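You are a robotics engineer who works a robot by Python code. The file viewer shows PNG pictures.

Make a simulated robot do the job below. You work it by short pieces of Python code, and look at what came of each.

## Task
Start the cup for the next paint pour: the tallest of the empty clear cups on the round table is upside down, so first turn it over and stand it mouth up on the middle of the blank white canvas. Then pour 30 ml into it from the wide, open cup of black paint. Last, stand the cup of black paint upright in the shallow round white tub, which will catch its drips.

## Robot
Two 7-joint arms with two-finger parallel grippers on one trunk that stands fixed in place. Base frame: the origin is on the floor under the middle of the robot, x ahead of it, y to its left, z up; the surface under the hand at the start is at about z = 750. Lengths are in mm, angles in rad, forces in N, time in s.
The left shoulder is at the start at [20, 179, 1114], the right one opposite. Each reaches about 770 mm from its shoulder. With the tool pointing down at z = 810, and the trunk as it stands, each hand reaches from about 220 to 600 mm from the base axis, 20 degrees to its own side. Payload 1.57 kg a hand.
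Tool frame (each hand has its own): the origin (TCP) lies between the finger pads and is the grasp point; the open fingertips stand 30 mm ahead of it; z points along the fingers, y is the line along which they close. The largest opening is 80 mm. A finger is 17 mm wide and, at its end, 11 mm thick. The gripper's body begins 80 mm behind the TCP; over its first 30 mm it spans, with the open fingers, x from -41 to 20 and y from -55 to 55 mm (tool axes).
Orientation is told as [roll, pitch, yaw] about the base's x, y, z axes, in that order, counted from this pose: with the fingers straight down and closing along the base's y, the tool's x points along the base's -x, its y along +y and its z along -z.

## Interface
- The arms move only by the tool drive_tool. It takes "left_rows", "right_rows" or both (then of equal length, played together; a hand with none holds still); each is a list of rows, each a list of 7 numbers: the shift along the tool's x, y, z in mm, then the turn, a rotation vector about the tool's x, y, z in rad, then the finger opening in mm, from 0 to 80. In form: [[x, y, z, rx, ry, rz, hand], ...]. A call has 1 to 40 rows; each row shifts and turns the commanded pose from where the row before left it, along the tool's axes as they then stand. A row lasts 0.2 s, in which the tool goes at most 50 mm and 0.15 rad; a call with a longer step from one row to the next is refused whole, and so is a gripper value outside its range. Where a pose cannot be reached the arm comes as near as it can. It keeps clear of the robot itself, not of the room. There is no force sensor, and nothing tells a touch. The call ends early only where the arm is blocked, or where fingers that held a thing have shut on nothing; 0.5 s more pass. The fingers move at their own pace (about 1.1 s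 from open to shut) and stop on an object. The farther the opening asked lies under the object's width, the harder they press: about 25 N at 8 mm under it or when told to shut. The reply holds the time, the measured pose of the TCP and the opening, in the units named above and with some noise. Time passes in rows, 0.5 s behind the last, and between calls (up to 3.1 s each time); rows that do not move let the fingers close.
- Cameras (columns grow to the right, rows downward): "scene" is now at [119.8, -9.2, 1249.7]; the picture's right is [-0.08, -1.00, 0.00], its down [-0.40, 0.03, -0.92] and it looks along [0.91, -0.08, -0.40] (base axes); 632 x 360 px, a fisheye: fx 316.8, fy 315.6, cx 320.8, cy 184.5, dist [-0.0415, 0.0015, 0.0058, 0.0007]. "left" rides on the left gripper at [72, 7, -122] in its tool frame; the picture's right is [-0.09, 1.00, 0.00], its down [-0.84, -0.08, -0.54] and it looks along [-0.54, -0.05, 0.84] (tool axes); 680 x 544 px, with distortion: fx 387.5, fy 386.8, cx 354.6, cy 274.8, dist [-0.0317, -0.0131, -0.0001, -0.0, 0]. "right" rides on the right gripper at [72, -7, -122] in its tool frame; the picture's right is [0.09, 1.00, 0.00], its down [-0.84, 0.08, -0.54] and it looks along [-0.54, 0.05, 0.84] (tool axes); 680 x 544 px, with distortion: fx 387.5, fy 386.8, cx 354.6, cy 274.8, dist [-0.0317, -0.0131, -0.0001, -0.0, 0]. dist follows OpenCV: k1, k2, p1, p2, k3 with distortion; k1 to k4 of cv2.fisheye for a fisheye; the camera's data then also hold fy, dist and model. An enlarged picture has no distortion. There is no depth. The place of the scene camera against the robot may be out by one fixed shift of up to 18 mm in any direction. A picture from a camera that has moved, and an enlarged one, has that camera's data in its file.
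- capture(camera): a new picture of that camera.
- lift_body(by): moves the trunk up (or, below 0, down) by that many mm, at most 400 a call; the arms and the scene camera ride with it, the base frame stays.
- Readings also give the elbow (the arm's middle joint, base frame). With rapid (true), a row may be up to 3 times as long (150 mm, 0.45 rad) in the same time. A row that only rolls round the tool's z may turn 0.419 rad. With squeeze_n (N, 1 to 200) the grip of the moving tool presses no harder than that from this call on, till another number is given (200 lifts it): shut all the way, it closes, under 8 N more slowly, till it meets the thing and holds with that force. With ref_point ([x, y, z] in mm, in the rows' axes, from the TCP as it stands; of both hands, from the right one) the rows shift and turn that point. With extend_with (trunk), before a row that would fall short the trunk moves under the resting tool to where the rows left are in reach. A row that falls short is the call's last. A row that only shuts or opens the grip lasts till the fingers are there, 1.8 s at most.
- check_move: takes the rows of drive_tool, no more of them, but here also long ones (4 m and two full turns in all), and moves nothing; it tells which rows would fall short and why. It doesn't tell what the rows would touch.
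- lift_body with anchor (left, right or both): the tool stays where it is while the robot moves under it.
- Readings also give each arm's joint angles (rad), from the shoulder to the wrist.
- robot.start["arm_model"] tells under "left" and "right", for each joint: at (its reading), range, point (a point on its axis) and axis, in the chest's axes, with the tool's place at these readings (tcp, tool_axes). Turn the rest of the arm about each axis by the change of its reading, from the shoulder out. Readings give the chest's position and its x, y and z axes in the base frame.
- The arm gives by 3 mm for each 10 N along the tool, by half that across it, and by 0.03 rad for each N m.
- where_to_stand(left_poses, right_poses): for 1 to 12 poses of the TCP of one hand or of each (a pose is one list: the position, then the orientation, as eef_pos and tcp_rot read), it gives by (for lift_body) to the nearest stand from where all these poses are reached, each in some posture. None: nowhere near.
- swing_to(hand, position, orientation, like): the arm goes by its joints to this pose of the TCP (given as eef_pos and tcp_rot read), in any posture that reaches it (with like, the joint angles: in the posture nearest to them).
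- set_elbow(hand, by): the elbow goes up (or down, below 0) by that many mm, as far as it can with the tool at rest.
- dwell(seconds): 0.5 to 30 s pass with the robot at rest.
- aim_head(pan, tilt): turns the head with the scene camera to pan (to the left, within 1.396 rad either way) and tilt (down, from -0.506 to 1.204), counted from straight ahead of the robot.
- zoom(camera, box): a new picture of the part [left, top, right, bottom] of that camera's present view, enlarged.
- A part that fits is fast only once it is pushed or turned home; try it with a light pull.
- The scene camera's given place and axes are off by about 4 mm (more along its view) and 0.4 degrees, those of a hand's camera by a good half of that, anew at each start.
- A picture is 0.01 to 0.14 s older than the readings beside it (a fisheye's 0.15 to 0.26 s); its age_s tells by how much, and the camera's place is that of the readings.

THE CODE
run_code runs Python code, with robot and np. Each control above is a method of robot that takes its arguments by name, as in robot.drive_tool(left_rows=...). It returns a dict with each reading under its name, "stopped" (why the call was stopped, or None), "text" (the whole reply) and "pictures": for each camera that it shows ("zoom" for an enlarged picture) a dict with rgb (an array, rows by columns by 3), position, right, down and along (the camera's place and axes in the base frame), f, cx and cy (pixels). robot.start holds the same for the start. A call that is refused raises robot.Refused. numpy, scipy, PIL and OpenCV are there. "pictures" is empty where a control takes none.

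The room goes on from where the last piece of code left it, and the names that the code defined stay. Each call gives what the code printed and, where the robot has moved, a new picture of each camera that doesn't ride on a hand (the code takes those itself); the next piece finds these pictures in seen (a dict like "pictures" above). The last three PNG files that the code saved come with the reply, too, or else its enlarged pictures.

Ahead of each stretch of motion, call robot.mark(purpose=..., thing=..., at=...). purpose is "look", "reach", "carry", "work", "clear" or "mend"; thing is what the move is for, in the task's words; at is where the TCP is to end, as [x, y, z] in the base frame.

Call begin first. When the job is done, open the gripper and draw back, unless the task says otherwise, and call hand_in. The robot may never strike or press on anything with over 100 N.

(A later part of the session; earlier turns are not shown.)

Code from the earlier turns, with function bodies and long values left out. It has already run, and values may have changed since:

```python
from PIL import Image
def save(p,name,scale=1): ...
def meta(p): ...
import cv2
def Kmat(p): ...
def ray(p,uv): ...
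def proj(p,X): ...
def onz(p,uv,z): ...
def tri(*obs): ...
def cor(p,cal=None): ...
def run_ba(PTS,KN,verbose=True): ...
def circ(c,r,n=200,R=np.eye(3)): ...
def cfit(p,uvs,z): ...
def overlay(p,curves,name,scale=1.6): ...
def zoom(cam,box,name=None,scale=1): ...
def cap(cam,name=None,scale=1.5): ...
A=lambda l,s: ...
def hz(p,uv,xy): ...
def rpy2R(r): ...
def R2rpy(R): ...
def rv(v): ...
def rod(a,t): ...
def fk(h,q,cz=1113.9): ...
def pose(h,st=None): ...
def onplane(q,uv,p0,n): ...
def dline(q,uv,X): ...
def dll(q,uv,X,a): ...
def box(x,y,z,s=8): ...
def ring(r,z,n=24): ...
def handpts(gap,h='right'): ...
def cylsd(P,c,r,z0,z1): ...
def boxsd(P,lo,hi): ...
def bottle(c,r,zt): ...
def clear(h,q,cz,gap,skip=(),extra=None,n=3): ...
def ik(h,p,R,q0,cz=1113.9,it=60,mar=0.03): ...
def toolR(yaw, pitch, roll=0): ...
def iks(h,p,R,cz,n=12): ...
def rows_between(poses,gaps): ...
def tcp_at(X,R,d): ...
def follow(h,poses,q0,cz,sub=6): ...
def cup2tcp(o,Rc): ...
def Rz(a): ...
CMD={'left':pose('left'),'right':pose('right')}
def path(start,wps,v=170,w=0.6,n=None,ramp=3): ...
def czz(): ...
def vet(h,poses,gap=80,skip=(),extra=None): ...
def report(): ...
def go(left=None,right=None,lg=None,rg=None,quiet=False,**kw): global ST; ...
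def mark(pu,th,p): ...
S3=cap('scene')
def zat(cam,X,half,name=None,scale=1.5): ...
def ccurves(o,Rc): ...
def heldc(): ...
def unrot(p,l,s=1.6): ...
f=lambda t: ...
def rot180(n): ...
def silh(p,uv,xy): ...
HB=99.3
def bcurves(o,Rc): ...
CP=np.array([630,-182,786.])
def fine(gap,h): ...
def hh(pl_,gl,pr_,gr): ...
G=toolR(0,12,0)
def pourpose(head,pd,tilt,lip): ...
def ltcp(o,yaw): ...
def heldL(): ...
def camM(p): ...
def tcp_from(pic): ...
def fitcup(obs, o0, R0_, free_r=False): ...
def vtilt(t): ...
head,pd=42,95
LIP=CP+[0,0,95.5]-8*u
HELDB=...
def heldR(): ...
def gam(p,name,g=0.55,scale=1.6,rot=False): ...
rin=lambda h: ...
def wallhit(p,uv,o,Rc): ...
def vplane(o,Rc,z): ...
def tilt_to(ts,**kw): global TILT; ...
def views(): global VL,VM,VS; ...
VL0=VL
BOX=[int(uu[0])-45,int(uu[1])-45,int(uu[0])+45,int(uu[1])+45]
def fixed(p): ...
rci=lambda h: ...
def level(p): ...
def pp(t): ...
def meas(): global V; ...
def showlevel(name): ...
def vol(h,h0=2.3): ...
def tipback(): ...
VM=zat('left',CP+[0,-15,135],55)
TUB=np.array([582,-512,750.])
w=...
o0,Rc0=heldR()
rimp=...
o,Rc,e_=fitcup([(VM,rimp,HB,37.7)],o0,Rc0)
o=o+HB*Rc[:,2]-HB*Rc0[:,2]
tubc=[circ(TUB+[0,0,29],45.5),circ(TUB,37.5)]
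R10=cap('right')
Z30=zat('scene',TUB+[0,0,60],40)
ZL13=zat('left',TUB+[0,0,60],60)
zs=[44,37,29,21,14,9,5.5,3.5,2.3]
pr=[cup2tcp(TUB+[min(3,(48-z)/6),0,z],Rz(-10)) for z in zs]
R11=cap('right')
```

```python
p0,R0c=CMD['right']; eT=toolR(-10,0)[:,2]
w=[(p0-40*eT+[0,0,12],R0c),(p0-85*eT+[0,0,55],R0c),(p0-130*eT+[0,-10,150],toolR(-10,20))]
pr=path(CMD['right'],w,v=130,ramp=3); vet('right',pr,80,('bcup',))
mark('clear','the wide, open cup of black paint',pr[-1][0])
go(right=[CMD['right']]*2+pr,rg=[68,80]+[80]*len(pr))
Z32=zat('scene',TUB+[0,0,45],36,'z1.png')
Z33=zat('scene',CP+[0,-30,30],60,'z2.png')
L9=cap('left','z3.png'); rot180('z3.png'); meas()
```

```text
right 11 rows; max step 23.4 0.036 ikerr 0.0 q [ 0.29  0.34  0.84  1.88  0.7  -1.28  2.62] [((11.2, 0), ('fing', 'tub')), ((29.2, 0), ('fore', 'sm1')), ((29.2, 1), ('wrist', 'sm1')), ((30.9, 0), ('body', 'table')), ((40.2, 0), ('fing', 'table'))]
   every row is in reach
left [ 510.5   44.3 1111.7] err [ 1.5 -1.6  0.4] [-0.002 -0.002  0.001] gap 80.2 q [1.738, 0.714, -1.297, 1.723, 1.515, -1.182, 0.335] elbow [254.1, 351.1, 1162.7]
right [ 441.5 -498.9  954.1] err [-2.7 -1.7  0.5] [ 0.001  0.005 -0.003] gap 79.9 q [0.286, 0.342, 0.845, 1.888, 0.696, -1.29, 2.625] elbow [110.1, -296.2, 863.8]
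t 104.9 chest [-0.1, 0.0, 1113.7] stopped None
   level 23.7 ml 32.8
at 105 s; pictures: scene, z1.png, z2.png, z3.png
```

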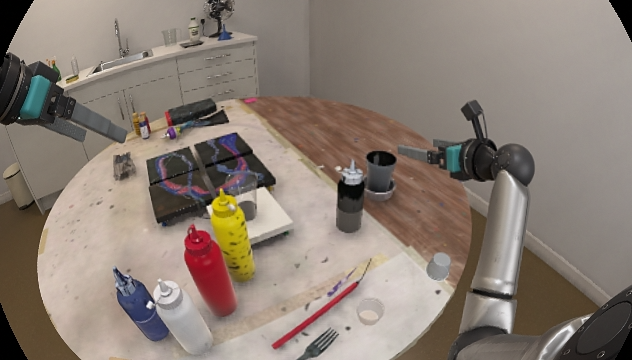

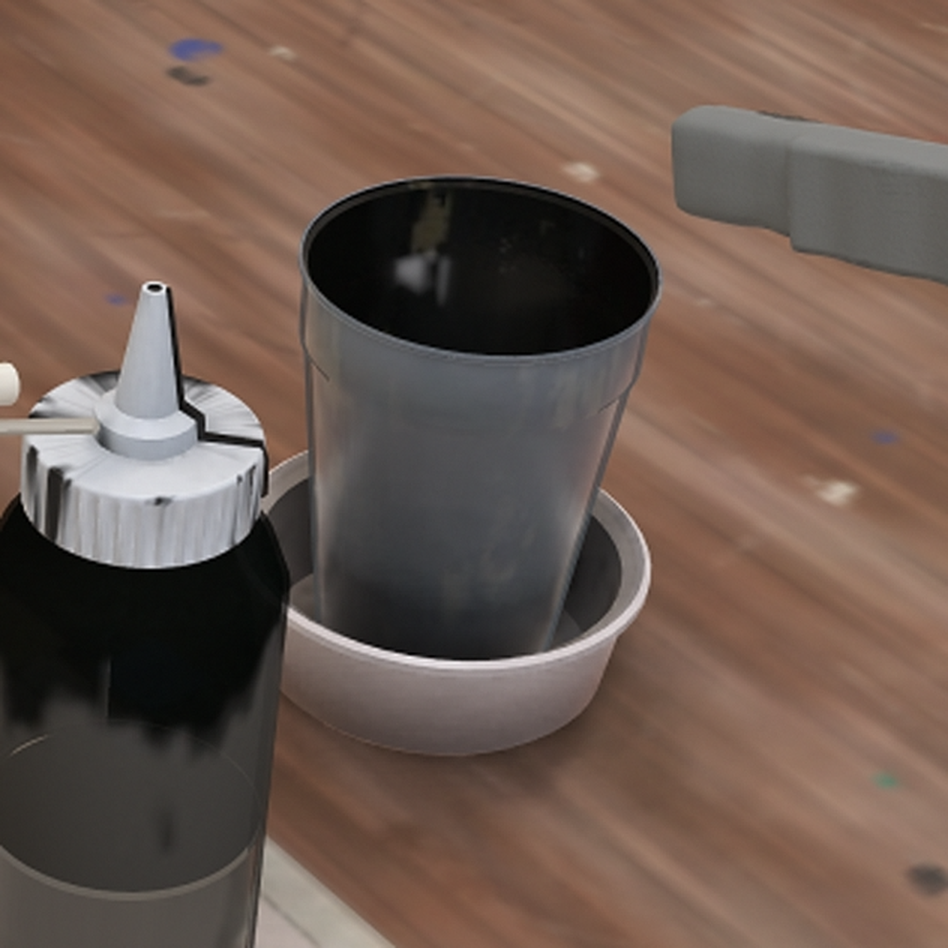

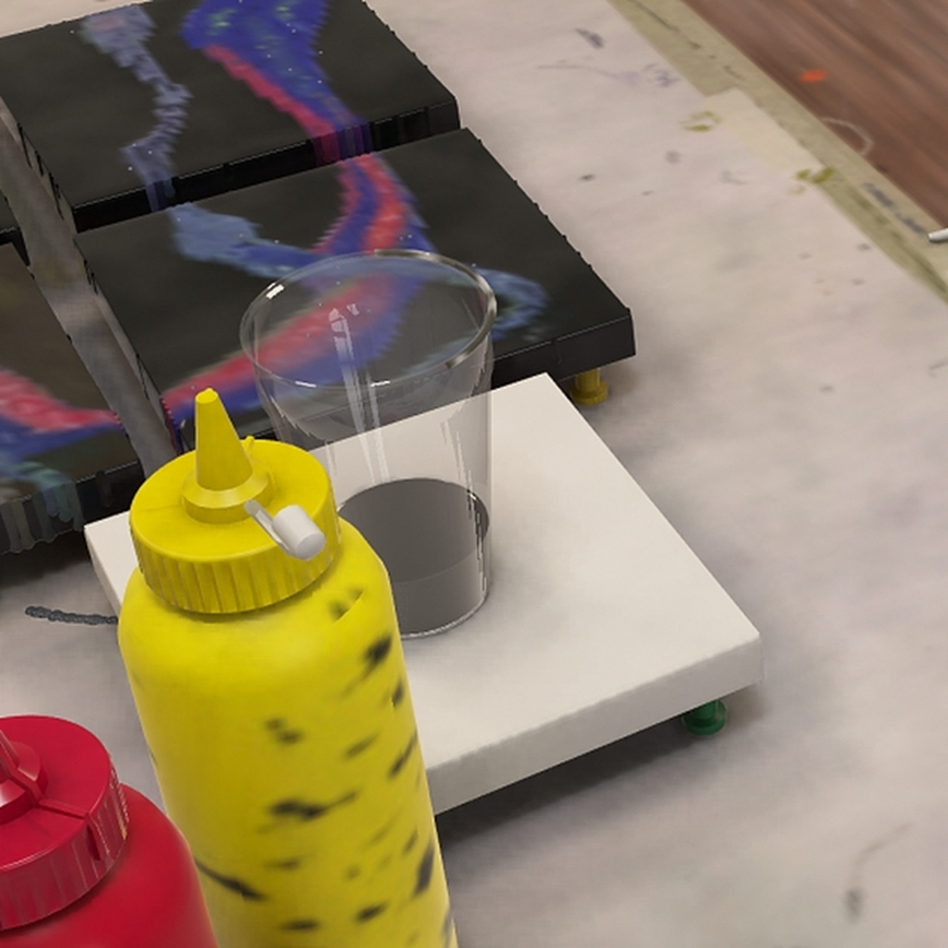

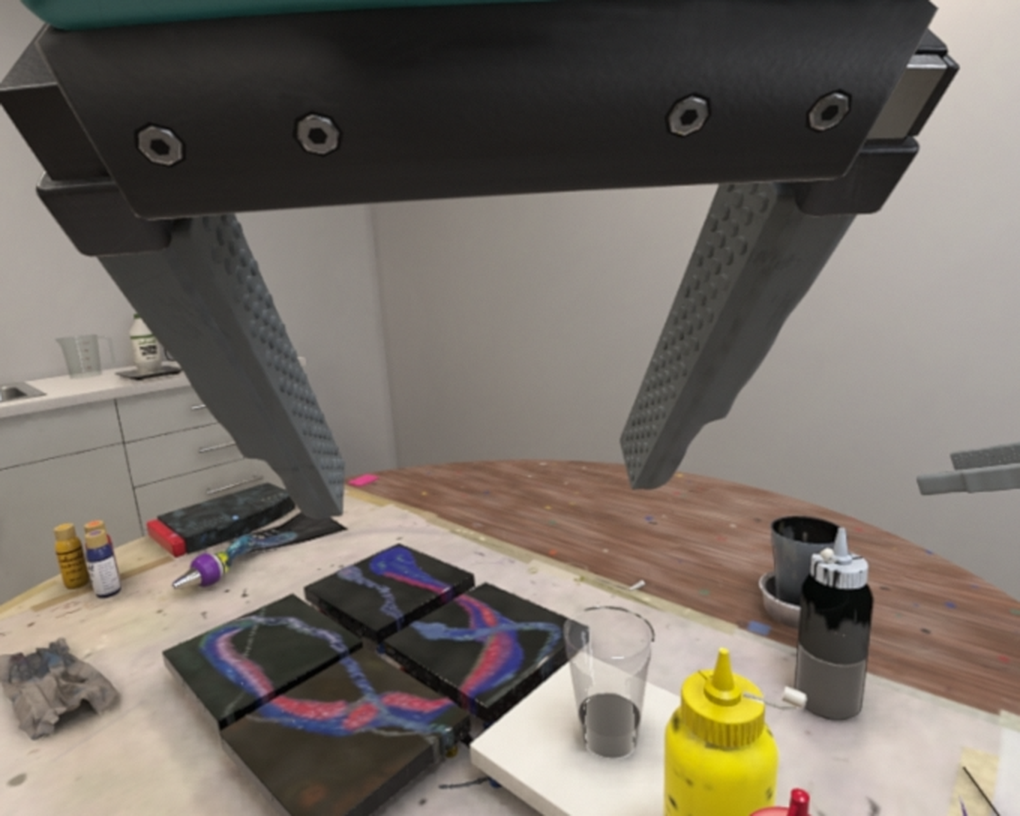

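```python
V=zoom('left',BOX)
g0=VL0['rgb'].astype(np.float32).mean(2); g1=V['rgb'].astype(np.float32).mean(2)
sh=cv2.phaseCorrelate(g0[400:544,150:680].copy(),g1[400:544,150:680].copy(),cv2.createHanningWindow((530,144),cv2.CV_32F)); print('shift',sh,V['cx']-VL0['cx'],V['cy']-VL0['cy'])
V['cx']=VL0['cx']+sh[0][0]; V['cy']=VL0['cy']+sh[0][1]; h,_=level(V); print(h,vol(h)); showlevel('z1.png')
Sf=cap('scene'); Image.fromarray(np.vstack([S3['rgb'][60:360,0:520],Sf['rgb'][60:360,0:520]])).resize((1040,1200),Image.LANCZOS).save('z2.png')
R12=zat('right',TUB+[0,0,40],110,'z3.png')
```

```text
shift ((0.3650330298477229, 0.6799402802556358), 0.8567236971953278) 0.0 0.0
23.60000000000002 32.606401574829704
at 105 s; pictures: z1.png, z2.png, z3.png
```

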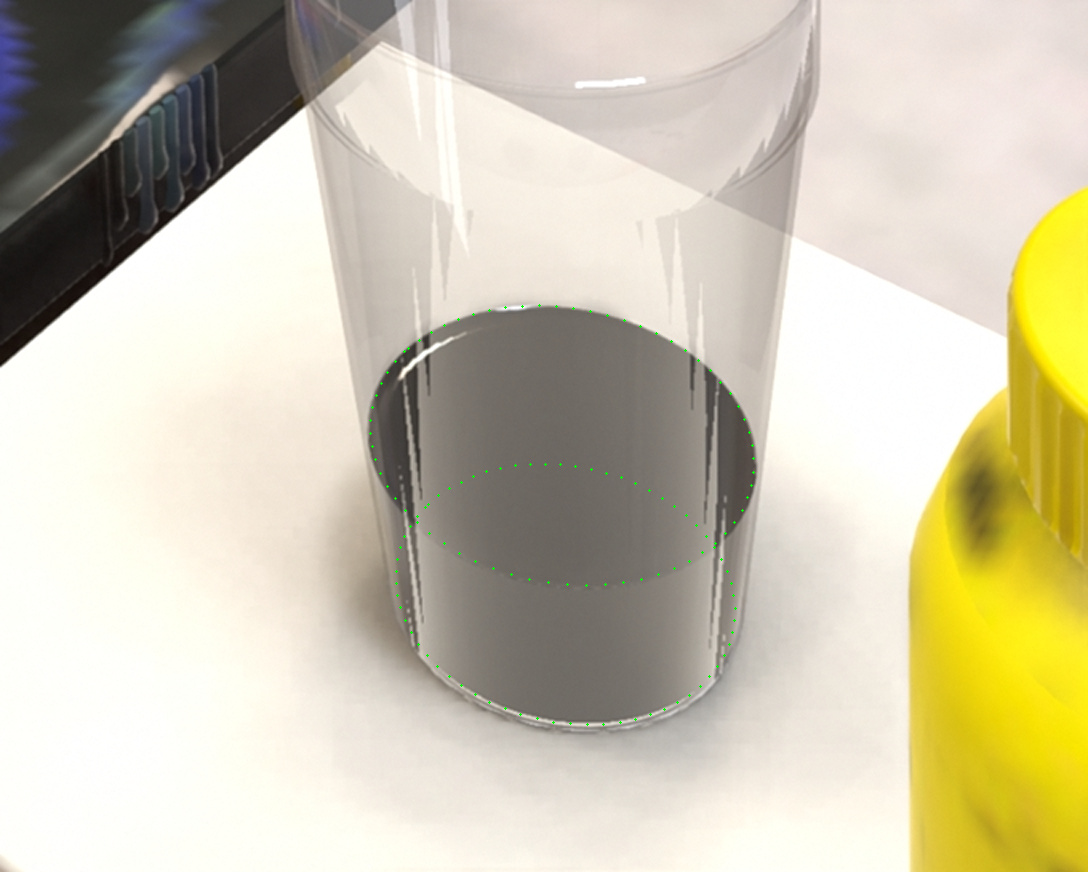

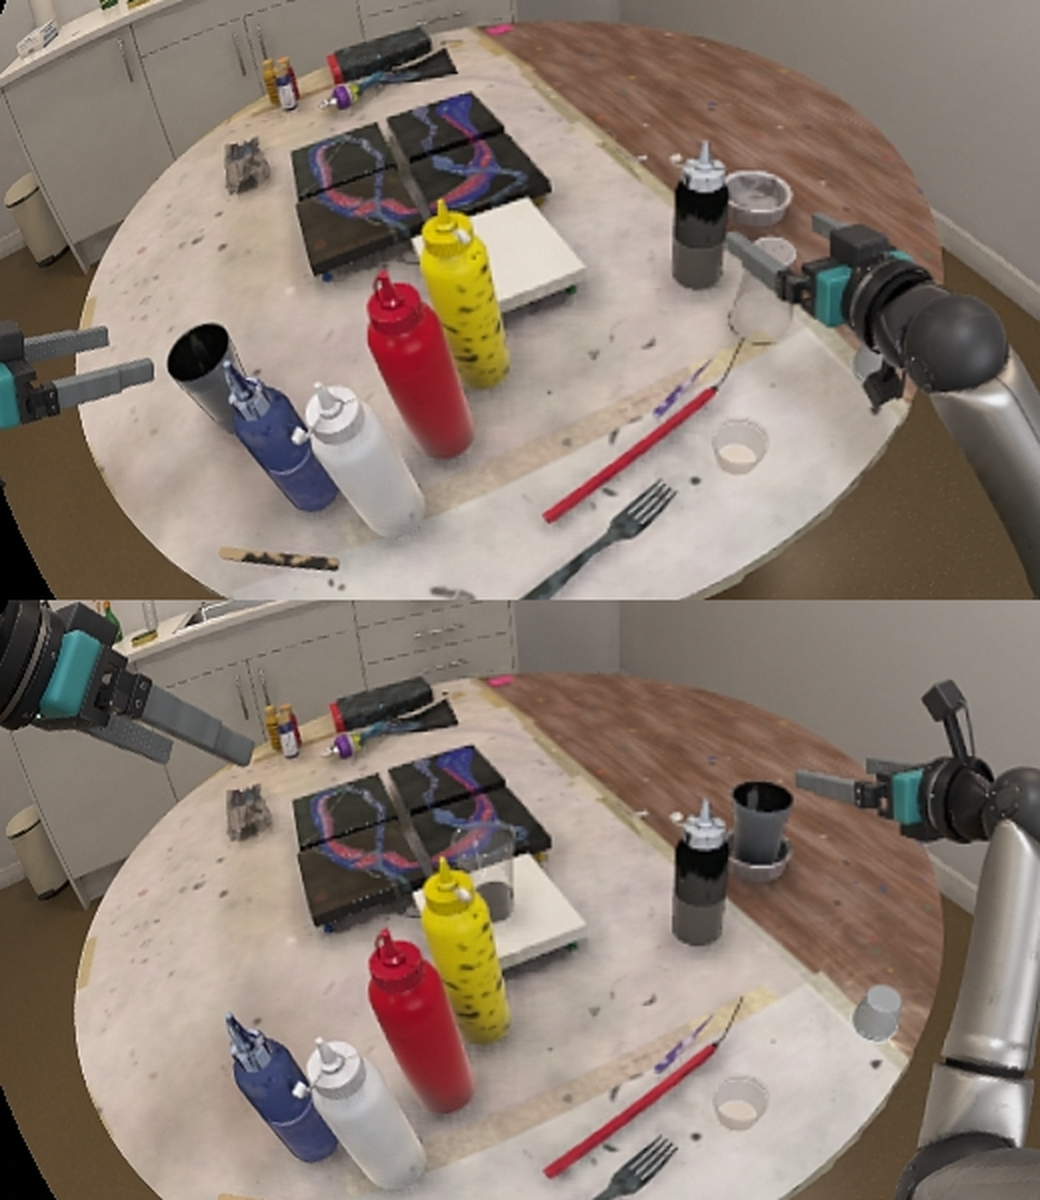

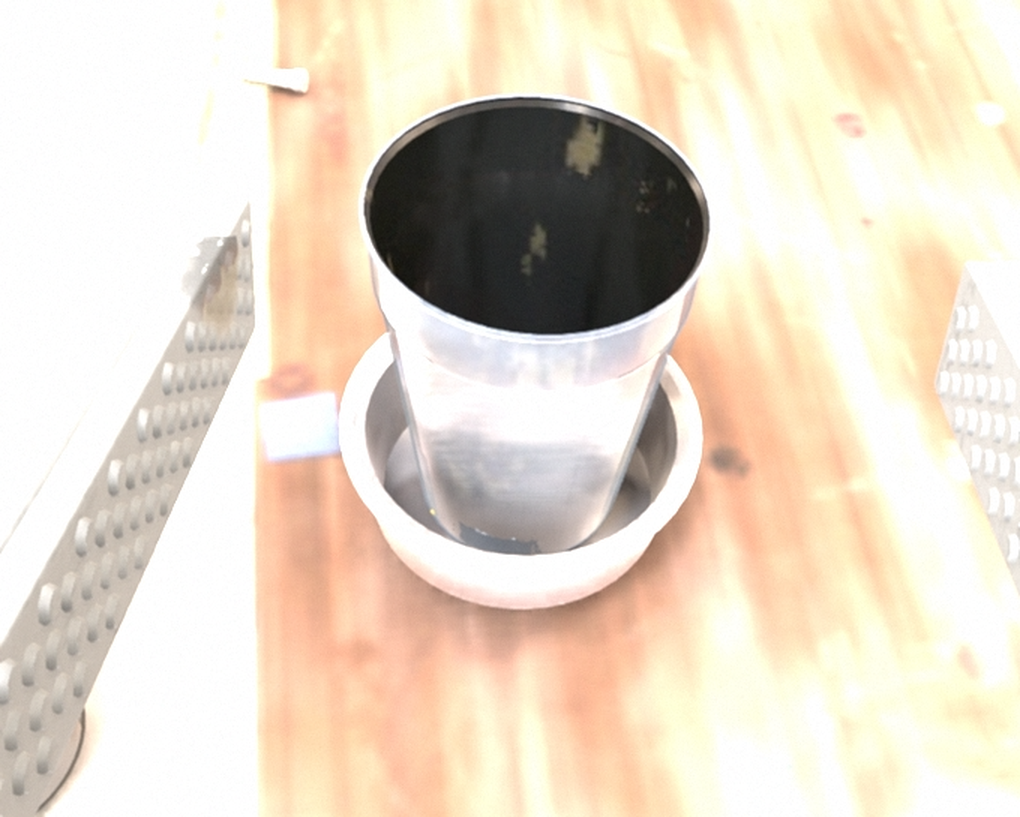

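Request:
hand_in()

```text
Handed in.
```

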